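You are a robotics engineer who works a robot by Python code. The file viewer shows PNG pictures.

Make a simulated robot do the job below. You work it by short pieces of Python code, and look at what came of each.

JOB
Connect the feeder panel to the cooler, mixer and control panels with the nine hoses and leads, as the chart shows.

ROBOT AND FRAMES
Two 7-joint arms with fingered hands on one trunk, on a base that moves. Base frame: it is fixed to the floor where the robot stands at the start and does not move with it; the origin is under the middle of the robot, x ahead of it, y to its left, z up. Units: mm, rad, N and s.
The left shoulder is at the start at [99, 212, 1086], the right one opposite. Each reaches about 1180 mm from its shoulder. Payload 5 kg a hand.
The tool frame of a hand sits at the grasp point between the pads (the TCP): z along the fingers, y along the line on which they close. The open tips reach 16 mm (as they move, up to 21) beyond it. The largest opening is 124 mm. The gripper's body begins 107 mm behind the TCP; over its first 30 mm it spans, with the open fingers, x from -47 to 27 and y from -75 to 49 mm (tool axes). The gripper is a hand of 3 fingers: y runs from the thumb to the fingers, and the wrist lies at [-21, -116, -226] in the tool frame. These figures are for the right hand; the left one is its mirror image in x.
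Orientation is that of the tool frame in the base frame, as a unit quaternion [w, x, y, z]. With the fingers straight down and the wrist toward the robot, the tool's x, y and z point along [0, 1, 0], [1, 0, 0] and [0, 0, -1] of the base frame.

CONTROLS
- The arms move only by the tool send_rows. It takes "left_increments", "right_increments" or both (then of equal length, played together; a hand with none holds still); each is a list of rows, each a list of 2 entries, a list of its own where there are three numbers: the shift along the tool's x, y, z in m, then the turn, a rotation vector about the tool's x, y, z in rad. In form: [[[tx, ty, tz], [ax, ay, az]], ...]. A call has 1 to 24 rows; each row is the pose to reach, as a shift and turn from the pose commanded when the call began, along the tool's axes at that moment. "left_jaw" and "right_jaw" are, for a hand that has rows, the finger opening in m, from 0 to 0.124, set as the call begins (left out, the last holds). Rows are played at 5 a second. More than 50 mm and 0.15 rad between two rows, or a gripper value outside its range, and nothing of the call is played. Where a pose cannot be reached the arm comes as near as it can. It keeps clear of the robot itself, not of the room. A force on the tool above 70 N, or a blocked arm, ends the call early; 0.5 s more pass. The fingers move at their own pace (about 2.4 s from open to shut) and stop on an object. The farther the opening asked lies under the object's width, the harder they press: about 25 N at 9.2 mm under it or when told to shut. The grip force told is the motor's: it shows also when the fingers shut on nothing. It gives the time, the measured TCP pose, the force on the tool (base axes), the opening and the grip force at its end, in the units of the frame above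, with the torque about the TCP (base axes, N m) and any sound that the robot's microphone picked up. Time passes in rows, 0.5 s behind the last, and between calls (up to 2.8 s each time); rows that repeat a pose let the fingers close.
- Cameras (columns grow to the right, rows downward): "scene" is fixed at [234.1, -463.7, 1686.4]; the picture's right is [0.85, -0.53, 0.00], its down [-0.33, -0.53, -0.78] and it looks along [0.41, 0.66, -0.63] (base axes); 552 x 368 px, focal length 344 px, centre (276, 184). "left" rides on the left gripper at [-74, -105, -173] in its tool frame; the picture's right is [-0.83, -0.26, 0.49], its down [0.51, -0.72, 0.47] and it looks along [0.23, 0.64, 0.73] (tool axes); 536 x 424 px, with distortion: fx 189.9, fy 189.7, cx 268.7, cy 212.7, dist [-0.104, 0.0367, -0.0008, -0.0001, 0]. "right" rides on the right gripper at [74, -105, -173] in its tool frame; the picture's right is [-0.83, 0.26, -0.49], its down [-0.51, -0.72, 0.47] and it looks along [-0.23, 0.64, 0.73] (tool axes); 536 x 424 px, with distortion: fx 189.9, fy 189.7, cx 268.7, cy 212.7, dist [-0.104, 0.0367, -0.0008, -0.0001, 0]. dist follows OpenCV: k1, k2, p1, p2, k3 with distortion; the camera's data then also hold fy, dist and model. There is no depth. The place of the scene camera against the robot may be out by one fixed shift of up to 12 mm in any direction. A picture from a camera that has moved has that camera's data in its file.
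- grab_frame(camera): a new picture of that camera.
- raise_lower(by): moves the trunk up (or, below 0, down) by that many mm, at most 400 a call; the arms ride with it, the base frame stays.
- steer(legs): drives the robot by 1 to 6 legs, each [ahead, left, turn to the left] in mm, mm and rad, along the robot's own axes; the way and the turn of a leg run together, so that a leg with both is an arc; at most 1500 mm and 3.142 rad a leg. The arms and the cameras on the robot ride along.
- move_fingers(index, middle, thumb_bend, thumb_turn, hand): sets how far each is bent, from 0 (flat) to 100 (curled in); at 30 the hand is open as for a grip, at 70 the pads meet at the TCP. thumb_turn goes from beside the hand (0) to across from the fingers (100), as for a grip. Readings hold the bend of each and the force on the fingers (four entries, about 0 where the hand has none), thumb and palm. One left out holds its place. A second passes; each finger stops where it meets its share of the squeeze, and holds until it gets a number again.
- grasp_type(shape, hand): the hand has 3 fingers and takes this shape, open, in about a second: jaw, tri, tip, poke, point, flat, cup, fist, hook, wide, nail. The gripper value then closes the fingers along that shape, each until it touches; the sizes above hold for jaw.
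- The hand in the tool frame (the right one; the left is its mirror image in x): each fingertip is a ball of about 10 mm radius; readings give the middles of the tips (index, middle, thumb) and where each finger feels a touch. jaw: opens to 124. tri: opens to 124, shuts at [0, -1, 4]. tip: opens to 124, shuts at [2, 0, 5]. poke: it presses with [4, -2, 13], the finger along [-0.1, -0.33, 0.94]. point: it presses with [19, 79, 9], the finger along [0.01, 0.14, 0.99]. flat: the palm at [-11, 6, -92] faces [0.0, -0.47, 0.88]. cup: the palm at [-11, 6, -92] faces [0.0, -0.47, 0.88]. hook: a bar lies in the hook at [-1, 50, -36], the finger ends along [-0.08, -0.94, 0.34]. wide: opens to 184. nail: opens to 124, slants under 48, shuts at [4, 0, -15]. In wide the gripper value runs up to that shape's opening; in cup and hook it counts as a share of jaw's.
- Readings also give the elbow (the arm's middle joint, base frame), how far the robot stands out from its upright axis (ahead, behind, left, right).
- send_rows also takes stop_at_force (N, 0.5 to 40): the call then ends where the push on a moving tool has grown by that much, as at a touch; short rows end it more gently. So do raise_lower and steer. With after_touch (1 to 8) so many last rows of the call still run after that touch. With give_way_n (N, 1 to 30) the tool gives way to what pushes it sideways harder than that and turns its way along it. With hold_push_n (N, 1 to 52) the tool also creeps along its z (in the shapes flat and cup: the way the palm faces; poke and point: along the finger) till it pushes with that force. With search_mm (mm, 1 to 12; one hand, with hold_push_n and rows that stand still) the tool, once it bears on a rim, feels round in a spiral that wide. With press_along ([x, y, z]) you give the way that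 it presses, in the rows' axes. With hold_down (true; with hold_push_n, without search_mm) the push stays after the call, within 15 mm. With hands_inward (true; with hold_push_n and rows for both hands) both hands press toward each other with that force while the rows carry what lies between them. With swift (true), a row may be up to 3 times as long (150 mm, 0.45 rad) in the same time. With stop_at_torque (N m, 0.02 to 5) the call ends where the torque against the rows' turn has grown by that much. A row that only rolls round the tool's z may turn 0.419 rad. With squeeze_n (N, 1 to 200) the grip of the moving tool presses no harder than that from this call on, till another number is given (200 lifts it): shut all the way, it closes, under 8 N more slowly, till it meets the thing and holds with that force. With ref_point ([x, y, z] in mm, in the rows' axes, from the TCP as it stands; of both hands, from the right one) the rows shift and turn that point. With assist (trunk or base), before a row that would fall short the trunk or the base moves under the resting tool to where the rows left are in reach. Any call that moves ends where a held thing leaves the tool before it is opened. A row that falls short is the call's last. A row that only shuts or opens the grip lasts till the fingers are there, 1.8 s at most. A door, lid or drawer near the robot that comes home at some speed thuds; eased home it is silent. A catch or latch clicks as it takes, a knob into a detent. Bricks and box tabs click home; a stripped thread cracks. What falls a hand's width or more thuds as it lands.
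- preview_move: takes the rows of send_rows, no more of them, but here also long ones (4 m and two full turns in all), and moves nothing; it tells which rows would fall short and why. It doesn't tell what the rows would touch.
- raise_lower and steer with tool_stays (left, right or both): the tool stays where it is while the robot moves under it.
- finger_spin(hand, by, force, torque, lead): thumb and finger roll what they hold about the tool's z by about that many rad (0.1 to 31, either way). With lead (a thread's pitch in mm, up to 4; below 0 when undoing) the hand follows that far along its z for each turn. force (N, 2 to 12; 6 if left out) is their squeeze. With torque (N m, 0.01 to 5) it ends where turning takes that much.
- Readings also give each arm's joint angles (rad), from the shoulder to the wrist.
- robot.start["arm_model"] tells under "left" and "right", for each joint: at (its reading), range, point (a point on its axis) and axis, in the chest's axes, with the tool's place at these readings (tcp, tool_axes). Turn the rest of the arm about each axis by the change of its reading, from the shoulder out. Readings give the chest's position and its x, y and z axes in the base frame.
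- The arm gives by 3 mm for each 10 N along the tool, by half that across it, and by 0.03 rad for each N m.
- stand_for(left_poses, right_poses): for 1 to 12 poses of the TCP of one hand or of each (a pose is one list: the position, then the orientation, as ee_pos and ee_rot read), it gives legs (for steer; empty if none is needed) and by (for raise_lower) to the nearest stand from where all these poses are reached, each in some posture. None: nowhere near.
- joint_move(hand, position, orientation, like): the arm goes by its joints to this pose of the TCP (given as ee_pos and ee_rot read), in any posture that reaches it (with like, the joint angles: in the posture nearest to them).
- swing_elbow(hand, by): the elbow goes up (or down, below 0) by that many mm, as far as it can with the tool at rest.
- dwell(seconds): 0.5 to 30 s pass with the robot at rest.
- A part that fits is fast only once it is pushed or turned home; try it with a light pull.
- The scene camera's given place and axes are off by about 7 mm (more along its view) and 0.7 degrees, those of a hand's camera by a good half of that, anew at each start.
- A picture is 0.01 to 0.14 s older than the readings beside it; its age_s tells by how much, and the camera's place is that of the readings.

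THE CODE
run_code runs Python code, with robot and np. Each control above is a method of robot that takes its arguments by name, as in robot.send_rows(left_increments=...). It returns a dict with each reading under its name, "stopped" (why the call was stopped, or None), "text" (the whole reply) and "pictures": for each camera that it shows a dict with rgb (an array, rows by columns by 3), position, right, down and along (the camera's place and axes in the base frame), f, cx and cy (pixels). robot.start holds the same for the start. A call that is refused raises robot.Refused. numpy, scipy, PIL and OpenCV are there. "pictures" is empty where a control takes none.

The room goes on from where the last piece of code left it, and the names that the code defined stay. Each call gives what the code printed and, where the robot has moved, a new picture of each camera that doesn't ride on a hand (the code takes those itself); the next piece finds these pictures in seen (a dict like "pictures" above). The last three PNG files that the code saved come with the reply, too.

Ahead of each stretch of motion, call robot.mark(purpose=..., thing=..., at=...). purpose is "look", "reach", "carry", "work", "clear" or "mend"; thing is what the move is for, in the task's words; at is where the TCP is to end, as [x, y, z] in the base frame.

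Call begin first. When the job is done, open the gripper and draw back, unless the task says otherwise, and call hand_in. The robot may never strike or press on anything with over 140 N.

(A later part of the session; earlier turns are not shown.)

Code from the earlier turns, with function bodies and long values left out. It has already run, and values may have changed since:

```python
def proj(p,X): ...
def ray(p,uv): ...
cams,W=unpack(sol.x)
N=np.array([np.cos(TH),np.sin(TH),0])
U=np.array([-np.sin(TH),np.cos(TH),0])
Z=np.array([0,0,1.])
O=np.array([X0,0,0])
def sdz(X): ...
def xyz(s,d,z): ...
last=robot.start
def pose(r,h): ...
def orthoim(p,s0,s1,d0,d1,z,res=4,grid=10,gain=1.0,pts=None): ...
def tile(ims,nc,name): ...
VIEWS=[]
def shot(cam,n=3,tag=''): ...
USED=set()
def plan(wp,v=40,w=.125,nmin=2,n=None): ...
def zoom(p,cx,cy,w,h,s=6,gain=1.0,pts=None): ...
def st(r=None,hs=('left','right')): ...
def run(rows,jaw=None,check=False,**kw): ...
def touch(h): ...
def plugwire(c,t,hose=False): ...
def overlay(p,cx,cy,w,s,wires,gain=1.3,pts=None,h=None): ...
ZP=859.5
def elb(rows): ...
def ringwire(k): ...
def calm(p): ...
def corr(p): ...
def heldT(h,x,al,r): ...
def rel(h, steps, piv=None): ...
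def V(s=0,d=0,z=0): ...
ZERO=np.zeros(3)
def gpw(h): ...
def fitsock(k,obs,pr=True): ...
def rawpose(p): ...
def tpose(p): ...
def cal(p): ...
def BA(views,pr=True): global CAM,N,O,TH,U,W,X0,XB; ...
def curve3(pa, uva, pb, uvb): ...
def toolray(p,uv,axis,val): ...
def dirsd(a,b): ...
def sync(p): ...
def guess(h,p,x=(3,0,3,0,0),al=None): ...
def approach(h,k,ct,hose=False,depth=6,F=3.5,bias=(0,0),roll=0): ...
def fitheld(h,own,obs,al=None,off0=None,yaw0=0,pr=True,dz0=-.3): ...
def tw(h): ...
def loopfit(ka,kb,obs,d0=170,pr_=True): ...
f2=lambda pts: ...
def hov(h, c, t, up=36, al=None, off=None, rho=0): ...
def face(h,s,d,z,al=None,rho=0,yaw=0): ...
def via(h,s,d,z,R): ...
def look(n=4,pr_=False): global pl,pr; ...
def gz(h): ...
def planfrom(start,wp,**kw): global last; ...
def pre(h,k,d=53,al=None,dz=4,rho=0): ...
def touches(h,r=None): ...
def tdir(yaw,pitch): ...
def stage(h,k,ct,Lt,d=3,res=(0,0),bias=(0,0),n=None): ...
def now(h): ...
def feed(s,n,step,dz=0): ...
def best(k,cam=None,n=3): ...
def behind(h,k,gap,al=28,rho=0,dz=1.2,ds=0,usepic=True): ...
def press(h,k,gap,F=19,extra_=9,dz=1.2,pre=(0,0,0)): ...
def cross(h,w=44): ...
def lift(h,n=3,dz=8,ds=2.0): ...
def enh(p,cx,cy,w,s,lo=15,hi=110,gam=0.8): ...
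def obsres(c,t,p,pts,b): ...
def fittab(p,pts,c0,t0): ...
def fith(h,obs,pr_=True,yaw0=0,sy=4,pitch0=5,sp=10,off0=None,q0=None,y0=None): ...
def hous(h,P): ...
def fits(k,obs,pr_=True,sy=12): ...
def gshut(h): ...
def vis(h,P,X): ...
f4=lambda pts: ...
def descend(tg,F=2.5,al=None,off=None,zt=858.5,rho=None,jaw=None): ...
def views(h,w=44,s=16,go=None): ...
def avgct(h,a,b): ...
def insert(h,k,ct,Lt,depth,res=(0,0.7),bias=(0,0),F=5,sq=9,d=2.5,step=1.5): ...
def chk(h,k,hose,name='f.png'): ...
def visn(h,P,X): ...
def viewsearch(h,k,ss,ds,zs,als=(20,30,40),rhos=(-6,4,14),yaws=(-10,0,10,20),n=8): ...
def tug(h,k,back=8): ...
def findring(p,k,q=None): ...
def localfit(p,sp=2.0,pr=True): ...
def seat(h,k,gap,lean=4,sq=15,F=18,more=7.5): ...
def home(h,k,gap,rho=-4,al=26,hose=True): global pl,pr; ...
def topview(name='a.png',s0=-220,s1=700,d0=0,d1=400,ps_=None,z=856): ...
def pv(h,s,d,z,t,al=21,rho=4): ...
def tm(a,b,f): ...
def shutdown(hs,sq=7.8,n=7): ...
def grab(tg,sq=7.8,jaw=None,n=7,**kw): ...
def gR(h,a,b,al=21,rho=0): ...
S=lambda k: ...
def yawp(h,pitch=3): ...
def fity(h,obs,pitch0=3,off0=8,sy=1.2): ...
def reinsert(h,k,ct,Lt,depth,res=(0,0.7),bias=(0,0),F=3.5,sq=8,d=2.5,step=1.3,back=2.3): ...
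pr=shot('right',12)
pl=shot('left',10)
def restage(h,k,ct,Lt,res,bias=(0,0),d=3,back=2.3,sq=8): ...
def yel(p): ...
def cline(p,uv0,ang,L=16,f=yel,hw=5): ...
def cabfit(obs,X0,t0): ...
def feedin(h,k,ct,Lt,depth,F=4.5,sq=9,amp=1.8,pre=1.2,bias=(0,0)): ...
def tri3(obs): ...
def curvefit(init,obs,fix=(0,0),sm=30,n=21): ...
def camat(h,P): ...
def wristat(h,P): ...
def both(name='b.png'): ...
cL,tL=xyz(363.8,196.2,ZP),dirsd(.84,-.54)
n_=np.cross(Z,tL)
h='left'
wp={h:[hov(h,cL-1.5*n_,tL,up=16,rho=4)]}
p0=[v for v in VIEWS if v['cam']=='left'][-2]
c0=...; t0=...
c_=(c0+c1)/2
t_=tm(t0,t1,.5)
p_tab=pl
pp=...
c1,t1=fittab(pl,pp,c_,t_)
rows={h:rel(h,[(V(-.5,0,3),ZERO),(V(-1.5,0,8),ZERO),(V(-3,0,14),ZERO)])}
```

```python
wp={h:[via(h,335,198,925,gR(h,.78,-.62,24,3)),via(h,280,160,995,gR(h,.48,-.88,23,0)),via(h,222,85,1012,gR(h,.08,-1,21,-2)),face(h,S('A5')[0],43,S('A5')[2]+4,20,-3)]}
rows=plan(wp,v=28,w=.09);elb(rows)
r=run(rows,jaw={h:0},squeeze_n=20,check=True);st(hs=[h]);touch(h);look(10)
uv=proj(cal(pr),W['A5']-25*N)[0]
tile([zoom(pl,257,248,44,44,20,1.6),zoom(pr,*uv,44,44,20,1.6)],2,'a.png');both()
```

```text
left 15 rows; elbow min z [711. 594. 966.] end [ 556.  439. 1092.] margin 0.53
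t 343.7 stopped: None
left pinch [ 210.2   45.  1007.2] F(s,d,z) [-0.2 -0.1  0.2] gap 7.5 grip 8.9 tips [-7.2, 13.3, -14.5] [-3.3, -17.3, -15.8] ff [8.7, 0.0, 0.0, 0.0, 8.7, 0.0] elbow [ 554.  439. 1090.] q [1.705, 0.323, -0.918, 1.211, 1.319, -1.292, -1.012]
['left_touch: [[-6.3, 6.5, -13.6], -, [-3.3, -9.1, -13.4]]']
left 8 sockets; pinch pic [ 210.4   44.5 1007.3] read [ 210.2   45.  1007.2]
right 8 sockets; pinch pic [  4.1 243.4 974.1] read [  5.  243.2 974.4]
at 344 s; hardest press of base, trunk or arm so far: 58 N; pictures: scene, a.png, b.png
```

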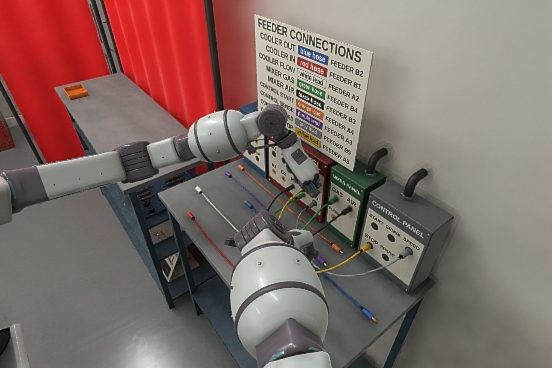

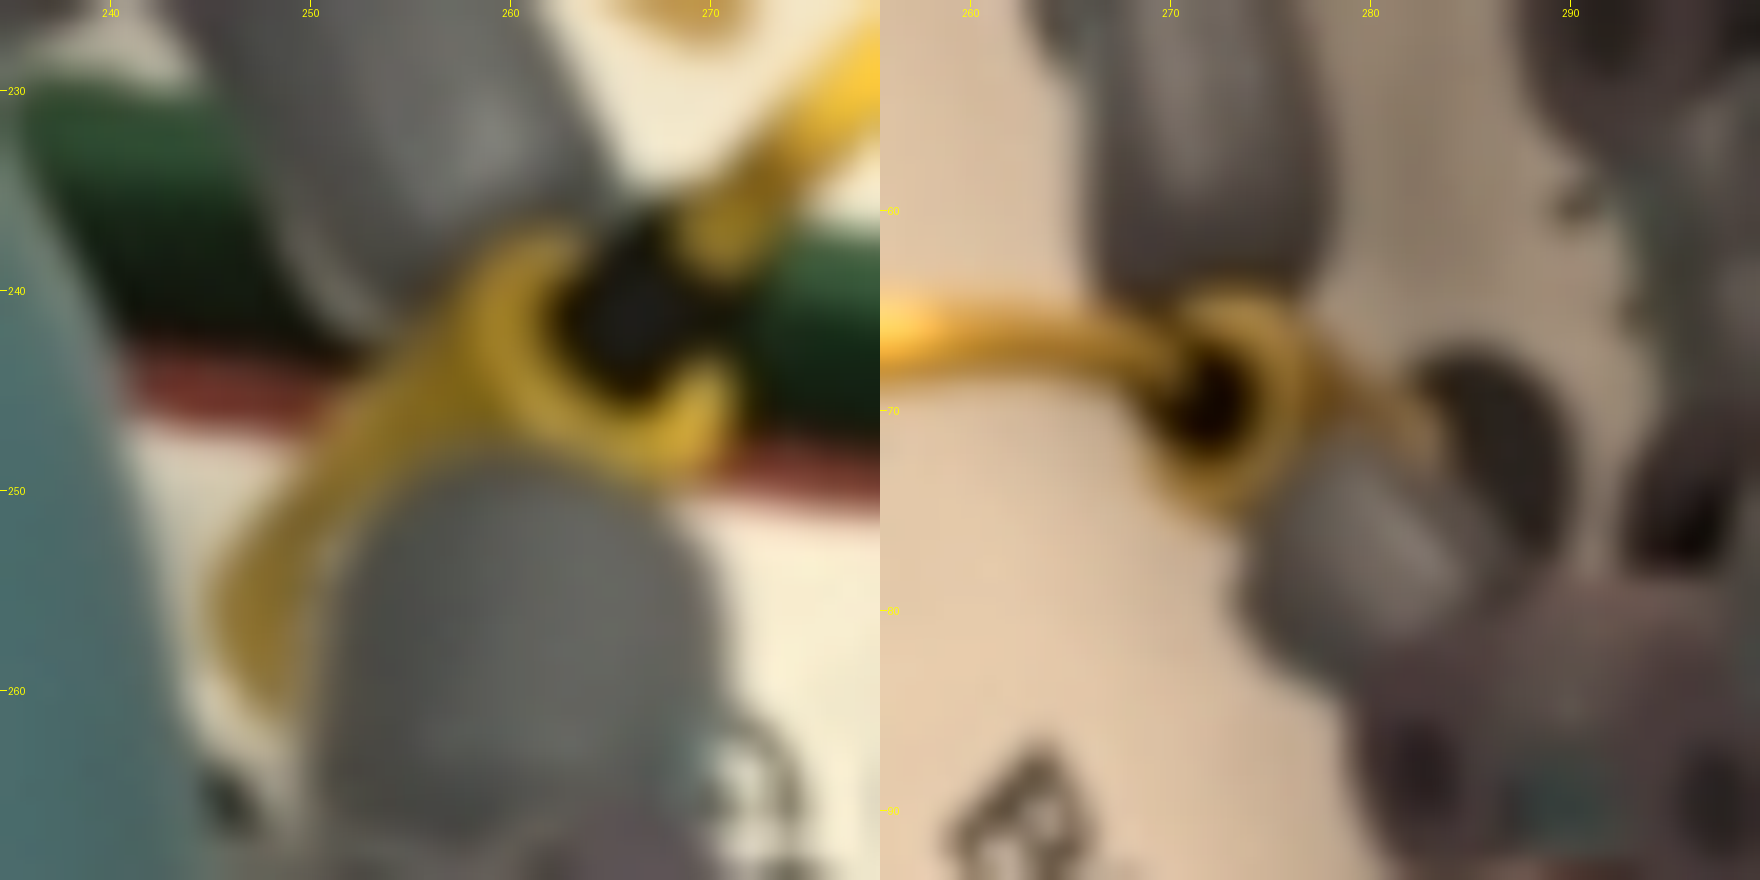

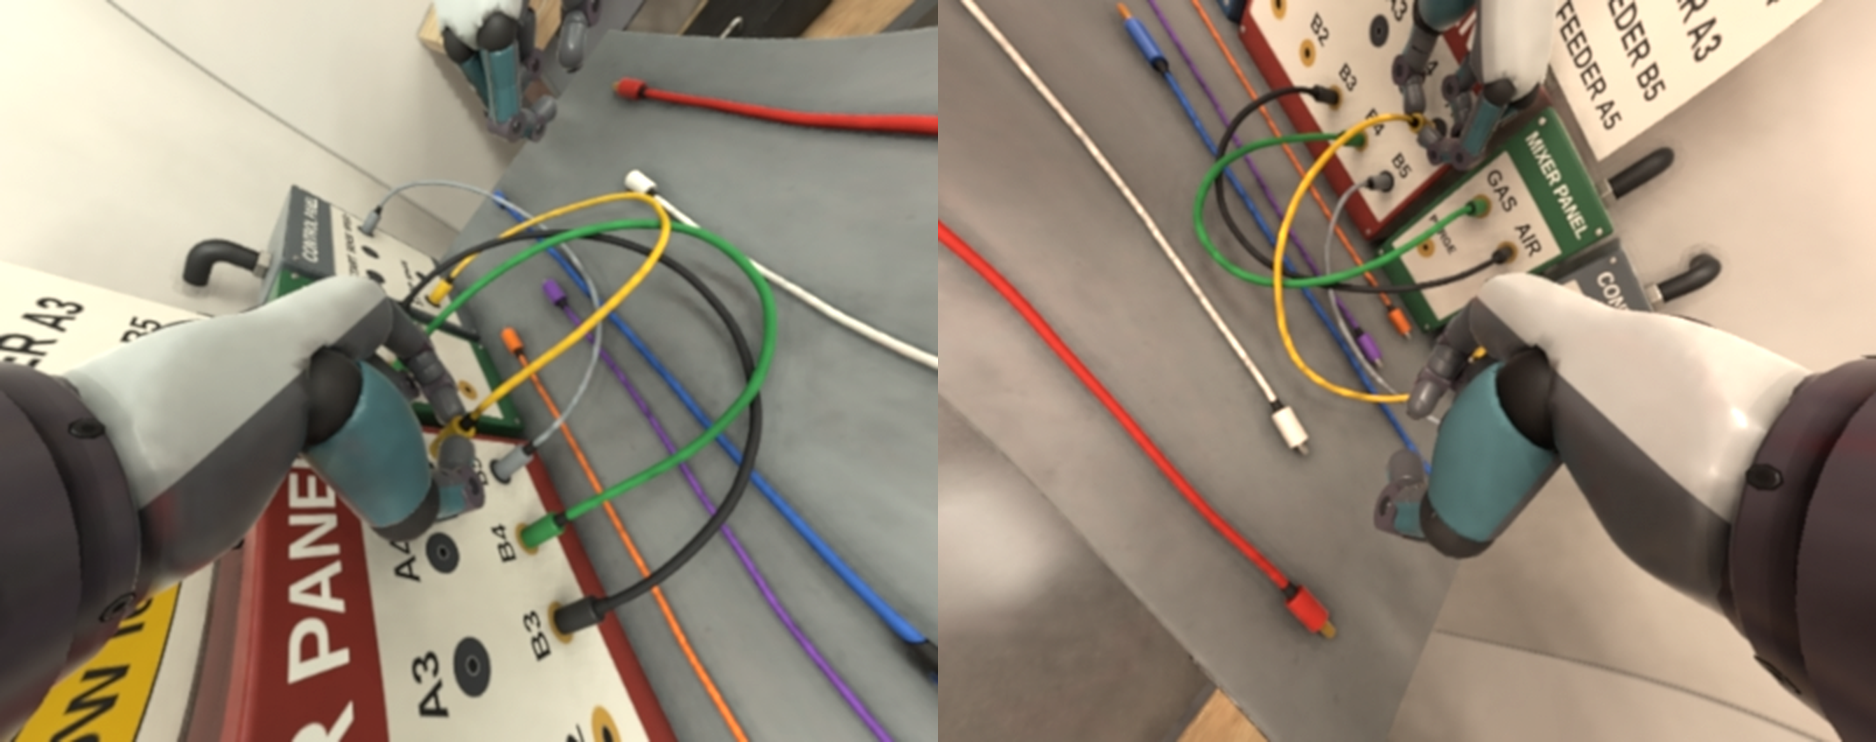

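```python
ptsL=[('R',(261.5,236.5)),('R',(264,237.3)),('R',(271.4,245.5)),('R',(270,249.5)),('edge',(256,240)),('edge',(252,244.4)),('edge',(248,249.5)),('axis',(270.8,237)),('axis',(266,241.5)),('F',(244.7,256)),('F',(246,260)),('F',(248.3,262))]
ptsLr=[('R',(273.25,63.7)),('R',(269.5,74)),('R',(273,75.9)),('edge',(279.5,66.8)),('edge',(282.3,69.1)),('F',(284,71.7)),('axis',(272.1,69.5))]
c1=fity('left',[(pl,ptsL)],pitch0=3,off0=8,sy=2)
ctL=fity('left',[(pl,ptsL),(pr,ptsLr)],pitch0=3,off0=8,sy=3)
uv=proj(cal(pr),W['A5']-25*N)[0]
tile([overlay(pl,257,248,44,20,plugwire(*ctL),1.6),overlay(pr,*uv,36,24,plugwire(*ctL)+ringwire('A5'),1.6)],2,'a.png');localfit(pr)
```

```text
yaw prior 5.9
left pitch,yaw,off,dy,dz [ 0.4   2.58  7.44 -0.9  -1.54] bias [0.06 0.2 ] cost 11.1 
  tip(27) [ 209.19   10.36 1002.38] +- [0.81 0.83 0.96] dir(s,z) deg [-2.65 -3.42] tool c,t [ 0.42 -1.91 -9.54] [0.92 0.05 0.4 ]
yaw prior 5.9
left pitch,yaw,off,dy,dz [ 1.01  1.88  7.87 -0.52 -1.91] bias [0.12 0.19 0.25 0.29] cost 14.0 
  tip(27) [ 209.21    9.9  1002.34] +- [0.7  0.64 0.72] dir(s,z) deg [-1.98 -2.78] tool c,t [ 0.71 -1.6  -9.09] [0.92 0.03 0.39]
right dv [ 0.2  -0.52 -0.43  1.05  0.36 -0.99] cost 1.6 {'A3': (1.0, [-0.1, 0.0]), 'B2': (1.0, [-0.1, -0.0]), 'B3': (np.float64(0.8), [0.0, -0.0]), 'B4': (np.float64(0.6), [0.2, 0.0]), 'B5': (np.float64(1.0), [0.2, 0.1]), 'GAS': (np.float64(0.6), [0.1, 0.0]), 'AIR': (np.float64(0.7), [-0.1, -0.1]), 'PURGE': (np.float64(0.8), [-0.1, 0.0])}
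at 344 s; hardest press of base, trunk or arm so far: 58 N; pictures: a.png
```

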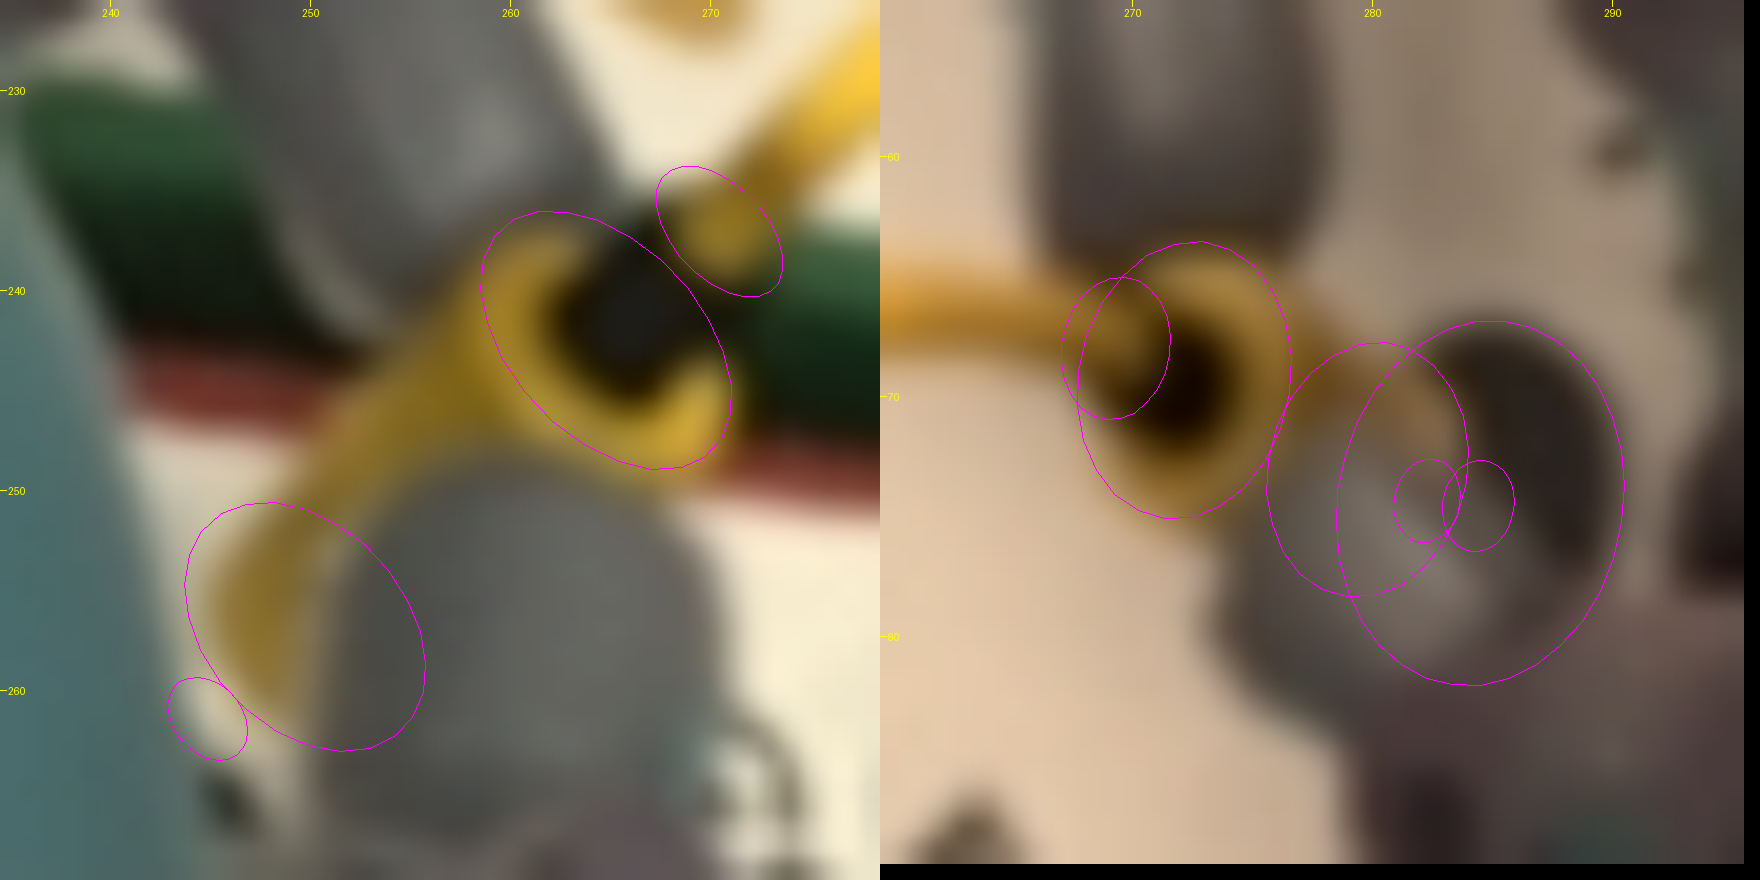

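```python
def goto_stage(h,k,ct,Lt,d=3,res=(0,0),bias=(0,0)):
    s_,pv=stage(h,k,ct,Lt,d,res,bias);rows={h:rel(h,s_,pv)}
    robot.mark(purpose='work',thing=f'plug into {k}',at=list(rows[h][-1][0].round(1)))
    r=run(rows);st(hs=[h]);look(8);c,t=now(h);print('tip',sdz(c+Lt*t).round(1),'socket',S(k).round(1),np.degrees([t@U,t@Z]).round(1))
def feed2(h,k,ct,Lt,depth,F=4,sq=20,bias=(0,0),lean=0):
    c,t=ct;tip=sdz(c+Lt*t);s,_,z=S(k);e=np.array([s+bias[0]-tip[0],0,z+bias[1]-tip[2]]);g=tip[1];D=np.array([0,-1.,0]);print('tip',tip.round(1),'shift',e.round(1))
    n=int(np.ceil((g+depth)/1.4));stp=[e+D*(g+depth)*i/n for i in range(1,n+1)]
    rows={h:rel(h,[(V(*q),ZERO) for q in stp])};print('housing',hous(h,rows[h][-1]).round())
    robot.mark(purpose='work',thing=f'plug into {k}',at=list(rows[h][-1][0].round(1)))
    r=run(rows,jaw={h:0},squeeze_n=sq,stop_at_force=F);st(hs=[h]);touch(h);print(tw(h).round(1).tolist())
    look(8);c,t=now(h);print('tip if unslipped',sdz(c+Lt*t).round(1));return r
goto_stage('left','A5',ctL,25.5,3.2,(-.5,0))
chk('left','A5',False)
```

```text
left shift [ 1.2 -8.2 -0.1] turn 3.2
t 344.6 stopped: None
left pinch [ 210.6   37.7 1004.3] F(s,d,z) [0.2 0.5 0.5] gap 7.6 grip 9.1 tips [-6.6, 12.5, -14.3] [-3.8, -17.1, -15.9] ff [8.6, 0.0, 0.0, 0.0, 8.5, 0.0] elbow [ 558.  443. 1084.] q [1.696, 0.33, -0.923, 1.232, 1.274, -1.25, -0.99]
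left 10 sockets; pinch pic [ 211.1   36.8 1004.9] read [ 210.6   37.7 1004.3]
right 8 sockets; pinch pic [  3.8 243.5 974.1] read [  4.8 243.2 974.4]
tip [ 210.7    3.5 1001.6] socket [ 210.4   -0.  1002.3] [-0.2 -0.2]
at 345 s; hardest press of base, trunk or arm so far: 58 N; pictures: scene, f.png
```

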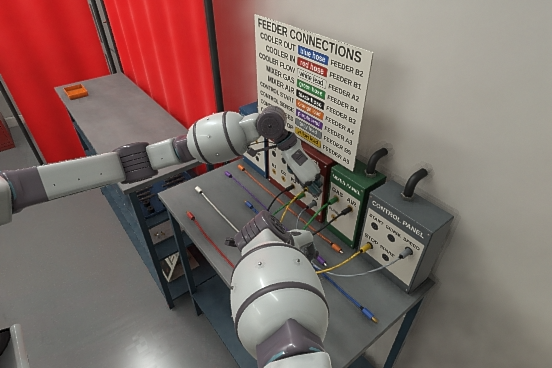

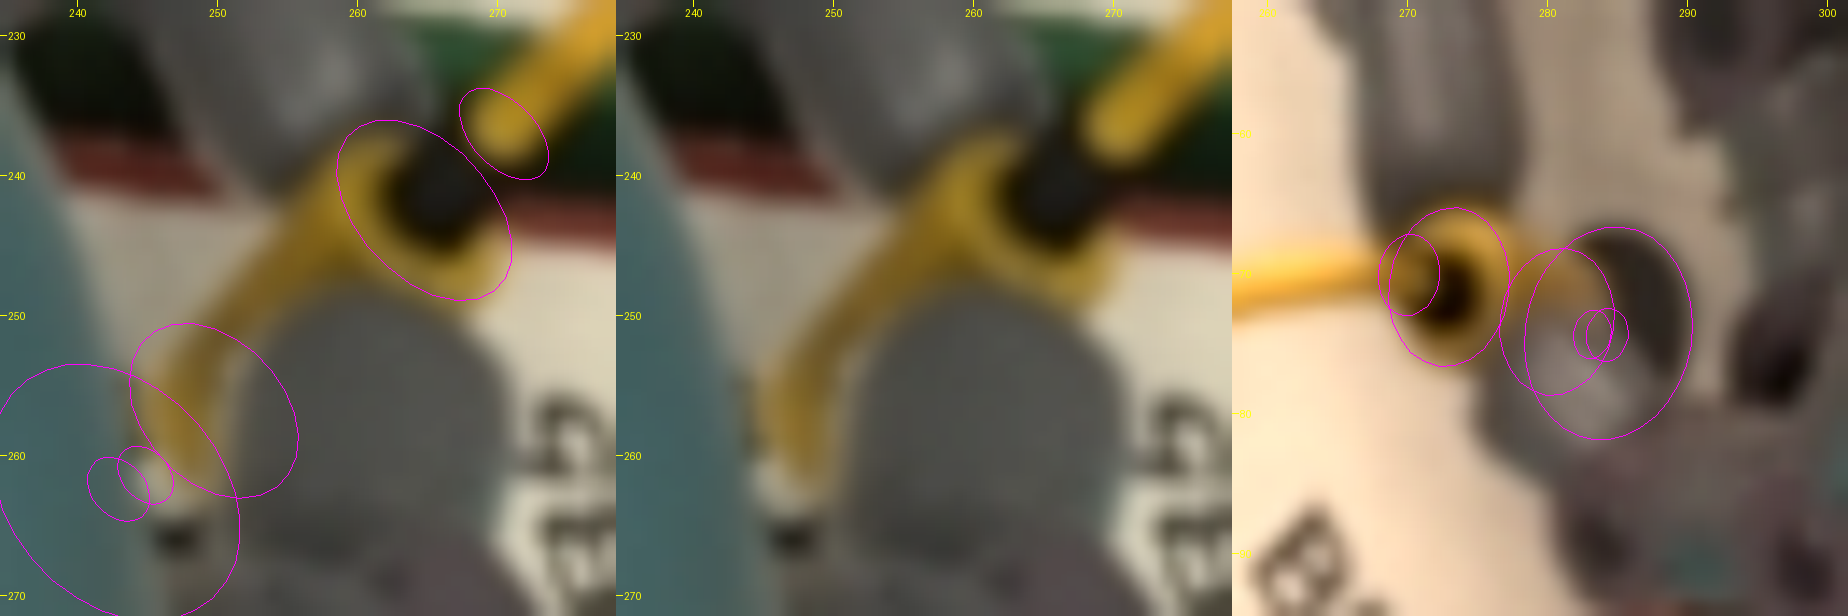

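```python
pl=shot('left',14);localfit(pl,pr=False)
c=now('left');uv=proj(cal(pr),W['A5']-20*N)[0]
tile([overlay(pl,256,252,40,22,plugwire(*c)[3:]+ringwire('A5'),2.0),zoom(pr,*uv,32,32,27,1.7)],2,'a.png')
```

```text
at 345 s; hardest press of base, trunk or arm so far: 58 N; pictures: a.png
```

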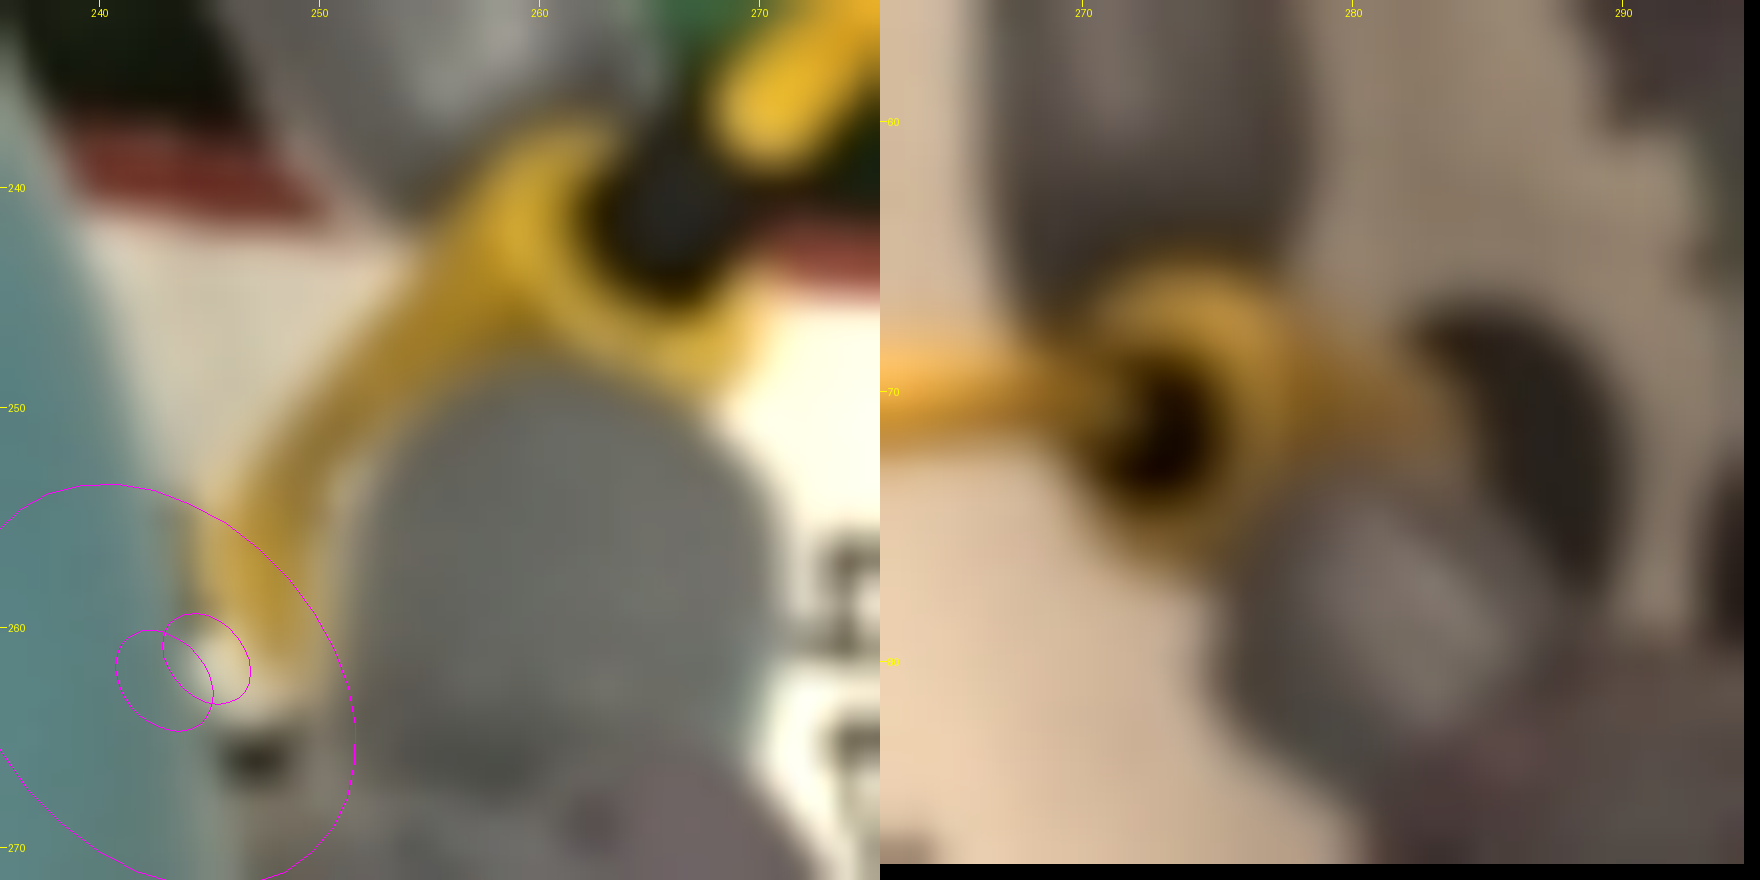

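```python
ptsL=[('R',(261.6,236.6)),('R',(263.5,237.4)),('R',(270.4,246)),('R',(269.1,249)),('edge',(256.2,240.8)),('edge',(252.3,245.6)),('edge',(248.2,251)),('axis',(270.3,236.7)),('axis',(265.5,241.3)),('F',(244.4,256)),('F',(245.7,259.7)),('F',(247.8,262.4)),('axis',(246,261.7)),('axis',(246,261.7))]
ptsLr=[('R',(274.2,64.8)),('R',(273.2,77.2)),('R',(270.1,74.8)),('edge',(279.9,67.2)),('F',(284.4,70.7)),('F',(284.9,72.9)),('axis',(272.6,71.4))]
ctL=fity('left',[(pl,ptsL),(pr,ptsLr)],pitch0=1,off0=8,sy=3)
r=feed2('left','A5',ctL,25.5,7,F=4,sq=20)
chk('left','A5',False)
```

```text
yaw prior 3.8
left pitch,yaw,off,dy,dz [ 0.77 -0.69  8.35 -0.4  -1.79] bias [ 0.15  0.13  0.31 -0.08] cost 13.2 
  tip(27) [ 212.45    1.52 1001.43] +- [0.68 0.68 0.77] dir(s,z) deg [ 2.37 -0.3 ] tool c,t [ 1.17 -2.08 -8.77] [ 0.92 -0.01  0.39]
tip [ 212.4    3.  1001.4] shift [-1.9  0.   0.9]
housing [ 266.   30. 1179.]
>> stopped in row 8 (left hand): the force on the tool changed by as much as was asked; the commanded pose now lies on the row's line, as far along as the tool got
t 346.6 stopped: stopped in row 8 (left hand): the force on the tool changed by as much as was asked; the commanded pose now lies on the row's line, as far along as the tool got
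left pinch [ 209.7   31.  1006.3] F(s,d,z) [ 0.9 -0.8 -0.2] gap 8.2 grip 17.0 tips [-6.6, 12.5, -14.3] [-3.8, -17.1, -15.9] ff [14.9, 0.1, 0.0, 0.0, 15.6, 0.0] elbow [ 551.  438. 1090.] q [1.705, 0.316, -0.922, 1.204, 1.274, -1.248, -1.004]
['left_touch: [[-2.1, 5.5, -10.1], -, [-1.8, -8.7, -9.8]]']
[[202.2, 25.9, 1002.5], [216.4, 26.0, 1003.1]]
left 9 sockets; pinch pic [ 209.2   30.1 1005.8] read [ 209.7   31.  1006.3]
right 9 sockets; pinch pic [  4.2 243.4 974. ] read [  5.  243.1 974.3]
tip if unslipped [ 210.4   -3.7 1002.3]
at 347 s; hardest press of base, trunk or arm so far: 58 N; pictures: scene, f.png
```

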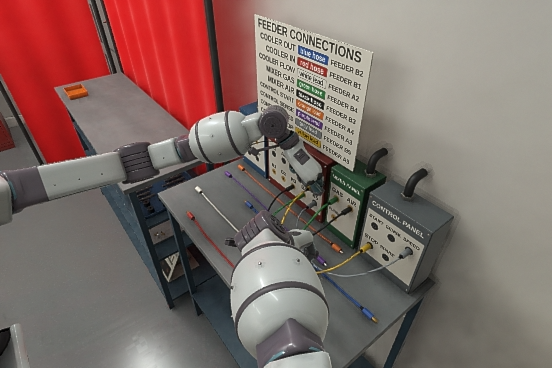

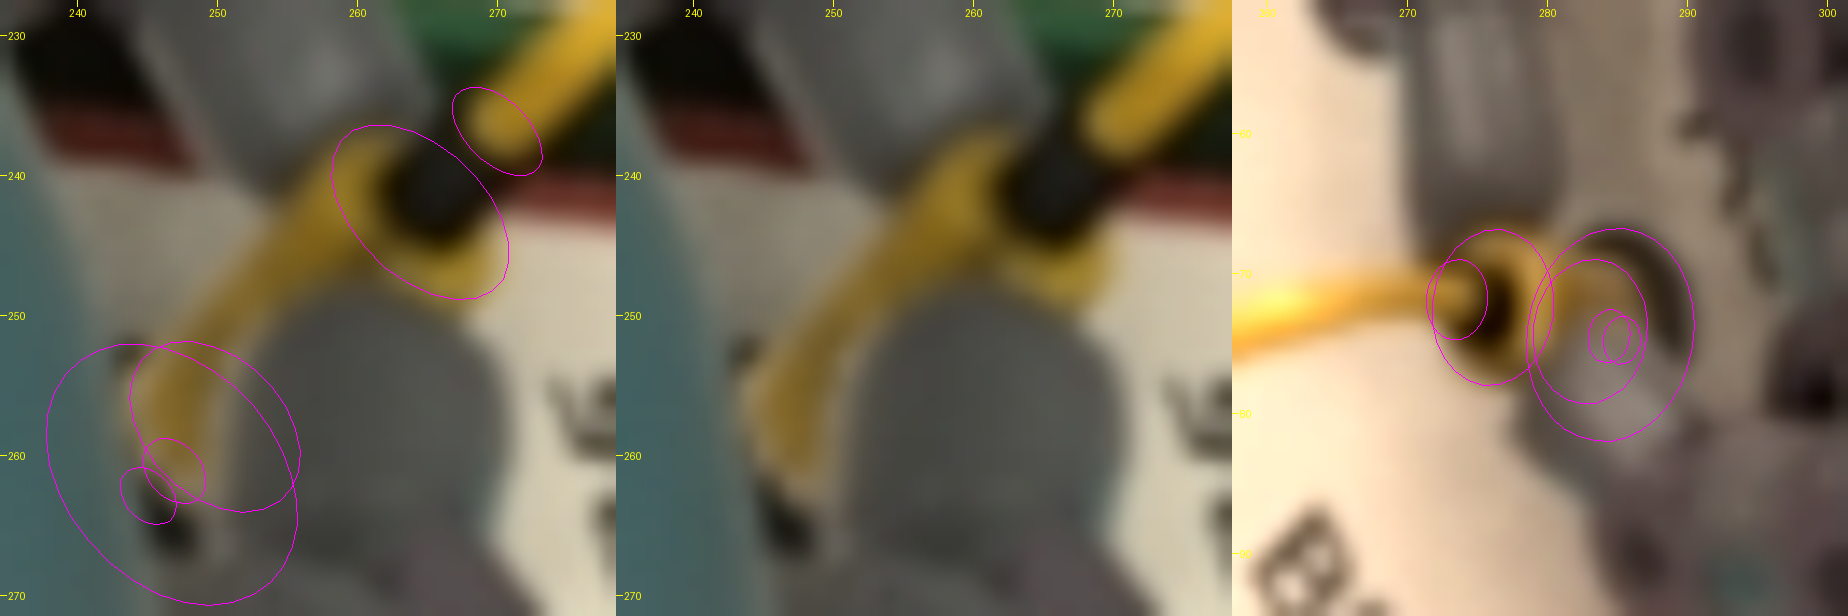

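```python
ok=seat('left','A5',6.5,lean=3,sq=22,F=18,more=6);look(6);c=now('left');print(ok,sdz(c[0]+15*c[1]));chk('left','A5',False)
```

```text
t 348.8 stopped: None
left pinch [ 208.1   25.3 1005.6] F(s,d,z) [ 2.7 16.   0. ] gap 9.0 grip 22.7 tips [-6.7, 12.7, -15.1] [-5.6, -17.3, -15.3] ff [18.4, 0.0, 0.0, 0.0, 22.8, 0.0] elbow [ 553.  441. 1082.] q [1.698, 0.318, -0.92, 1.21, 1.251, -1.211, -1.026]
['left_touch: [[-5.1, 5.3, -11.2], -, [-4.1, -9.6, -9.5]]']
[0.01, -0.12, 0.07] [[200.8, 22.4, 1002.1], [215.7, 21.2, 1001.7]]
left 9 sockets; pinch pic [ 208.3   24.8 1006.9] read [ 208.1   25.3 1005.6]
right 8 sockets; pinch pic [  4.1 244.8 975.2] read [  4.9 247.6 975.1]
False [ 209.01    0.4  1005.01]
at 349 s; hardest press of base, trunk or arm so far: 58 N; pictures: scene, f.png
```

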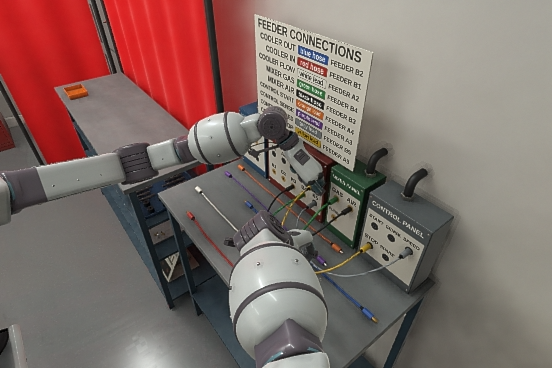

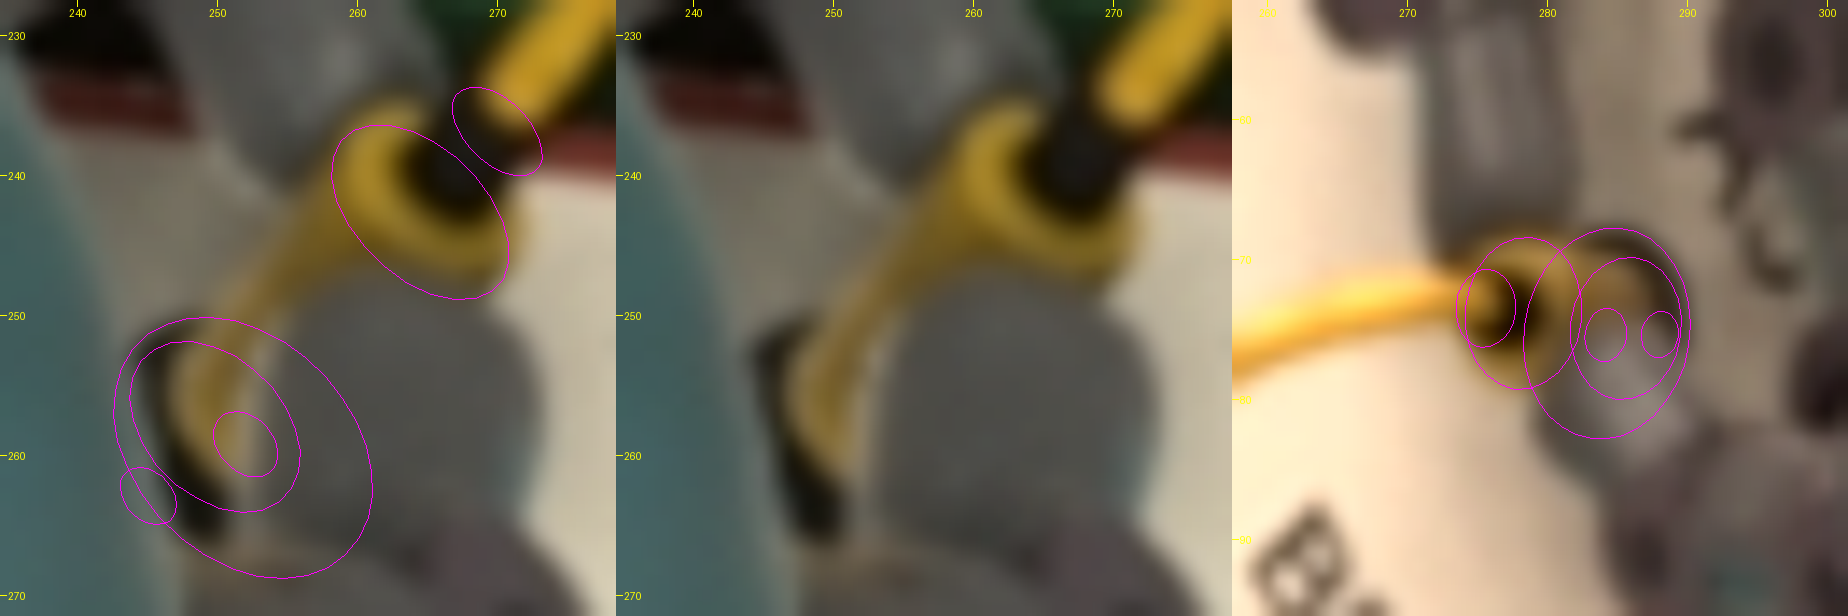

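```python
h='left'
rows={h:rel(h,[(V(.8,-1,-.2),ZERO),(V(1.4,-2.2,-.4),ZERO),(V(1.6,-3.4,-.5),ZERO),(V(1.6,-4.6,-.5),ZERO)])}
r=run(rows,jaw={h:0},squeeze_n=25,stop_at_force=12);st(hs=[h]);touch(h);print(tw(h));look(6);chk('left','A5',False)
```

```text
>> heard: snap
t 349.8 stopped: None
left pinch [ 208.2   21.4 1006.8] F(s,d,z) [ 0.3 18.9 -1. ] gap 8.3 grip 25.0 tips [-5.9, 11.9, -14.9] [-5.6, -17.3, -15.3] ff [22.3, 1.1, 0.0, 0.1, 24.1, 0.1] elbow [ 549.  440. 1086.] q [1.7, 0.311, -0.918, 1.194, 1.257, -1.211, -1.044]
['left_touch: [[-2.0, 5.6, -8.8], [26.6, 29.9, -32.3], [-4.1, -9.1, -9.6]]']
[[ 200.2    15.14 1002.37]
 [ 174.68   -0.9  1034.8 ]
 [ 214.84   17.7  1002.87]]
left 9 sockets; pinch pic [ 209.2   20.9 1006.7] read [ 208.2   21.4 1006.8]
right 8 sockets; pinch pic [  3.8 245.  975.2] read [  4.5 247.9 975.2]
at 350 s; hardest press of base, trunk or arm so far: 58 N; pictures: scene, f.png
```

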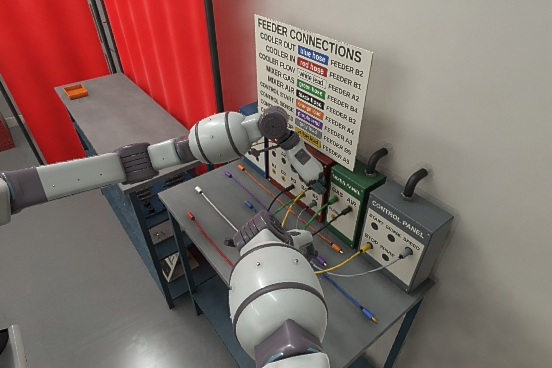

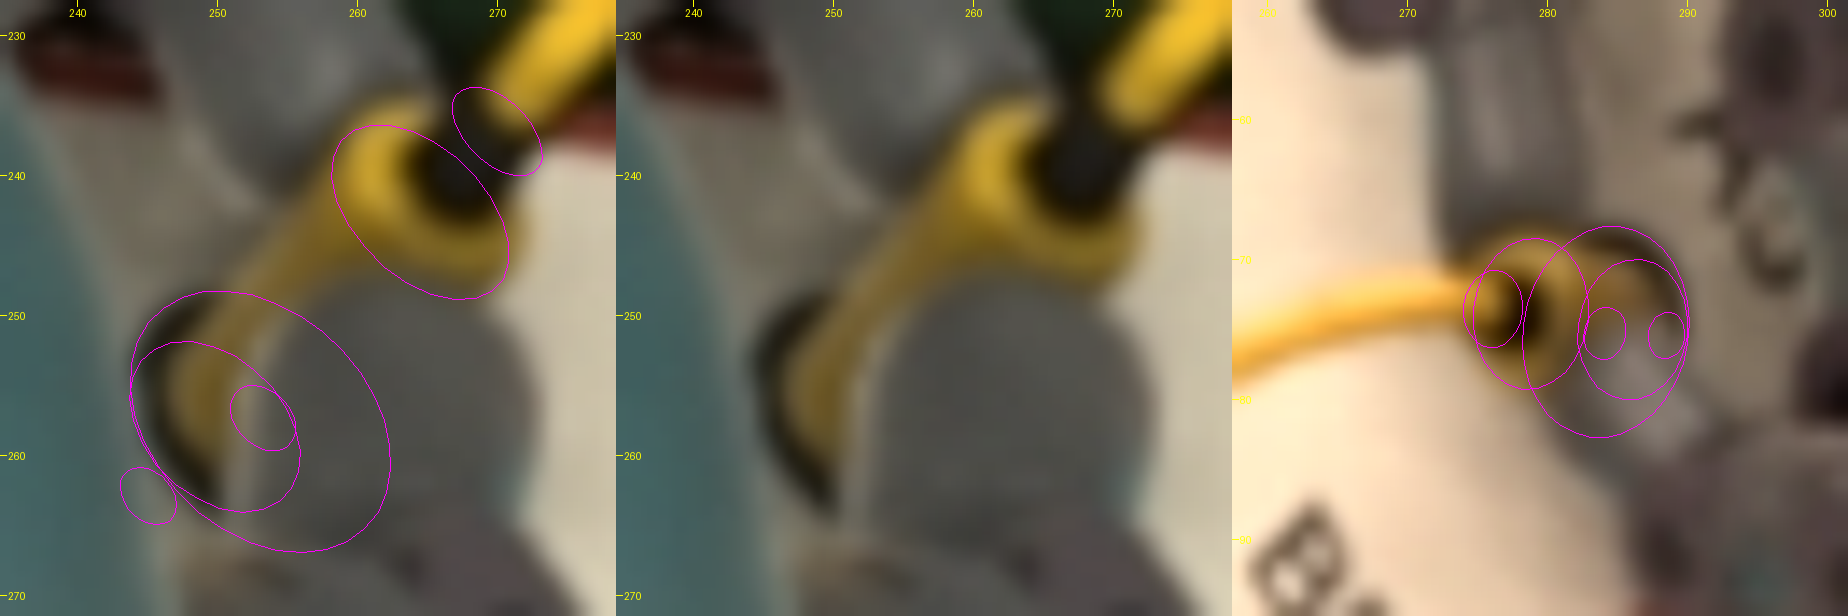

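```python
USED.add('A5');tug('left','A5')
def leave(h,up=22,back=26,ds=0):
    return rel(h,[(V(0,.5,0),ZERO),(V(0,2,2),ZERO),(V(ds*.3,9,up*.45),ZERO),(V(ds,back,up),ZERO)])
h='left';AL=24
s0=leave(h,ds=4);cL,tL=xyz(604,103,ZP),dirsd(1,0)
wp={h:[via(h,300,95,1035,gR(h,.3,-.95,24,0)),via(h,480,112,985,gR(h,.8,-.6,24,2)),hov(h,cL,tL,up=26,rho=4)]}
rows={h:s0+planfrom({h:s0[-1]},wp,v=40,w=.13)[h]};elb(rows)
print(min(hous(h,P)[1] for P in rows[h]))
robot.mark(purpose='reach',thing='purple lead, left plug',at=list(rows[h][-1][0].round(1)))
r=run(rows,jaw={h:23},check=True);st(hs=[h]);look(5);ps=shot('scene',4)
tile([zoom(pl,268,252,56,56,16,1.4),orthoim(cal(pl),560,660,50,150,ZP,res=9,gain=1.4)],2,'a.png');both()
q=cal(ps)
for uv in ((123,194),(216,157),(120,73),(55,88),(226,163),(160,195)):
    d_=ray(q,uv);k_=(845-q['position'][2])/d_[2];print(uv,sdz(q['position']+k_*d_).round())
```

```text
t 350.9 stopped: None
left pinch [ 209.9   22.6 1005.8] F(s,d,z) [ 2.  -1.5 -0.8] gap 6.9 grip 18.6 tips [-6.0, 13.4, -14.5] [-2.5, -17.1, -16.0] ff [12.1, 0.0, 0.0, 0.0, 13.6, 0.0] elbow [ 555.  443. 1084.] q [1.695, 0.321, -0.916, 1.215, 1.25, -1.213, -1.025]
left 19 rows; elbow min z [ 754.  609. 1004.] end [ 754.  609. 1004.] margin 0.64
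35.48417507256175
t 355.9 stopped: None
left pinch [595.7 103.9 888.3] F(s,d,z) [ 0.  -0.8 -0.2] gap 25.4 grip 0.1 tips [-4.9, 21.8, -15.4] [-1.3, -22.8, -15.8] ff [0.1, 0.0, 0.1, 0.0, 0.0, 0.0] elbow [ 754.  609. 1005.] q [1.297, 0.792, -0.773, 1.662, 0.37, -1.374, 0.464]
left 4 sockets; pinch pic [597.2 103.  888.6] read [595.7 103.9 888.3]
right 9 sockets; pinch pic [  3.9 243.5 973.9] read [  5.1 244.5 974.9]
(123, 194) [756. 478. 845.]
(216, 157) [756.  73. 845.]
(120, 73) [2020.   76.  845.]
(55, 88) [2019.  470.  845.]
(226, 163) [690.  62. 845.]
(160, 195) [663. 369. 845.]
at 356 s; hardest press of base, trunk or arm so far: 58 N; pictures: scene, a.png, b.png
```

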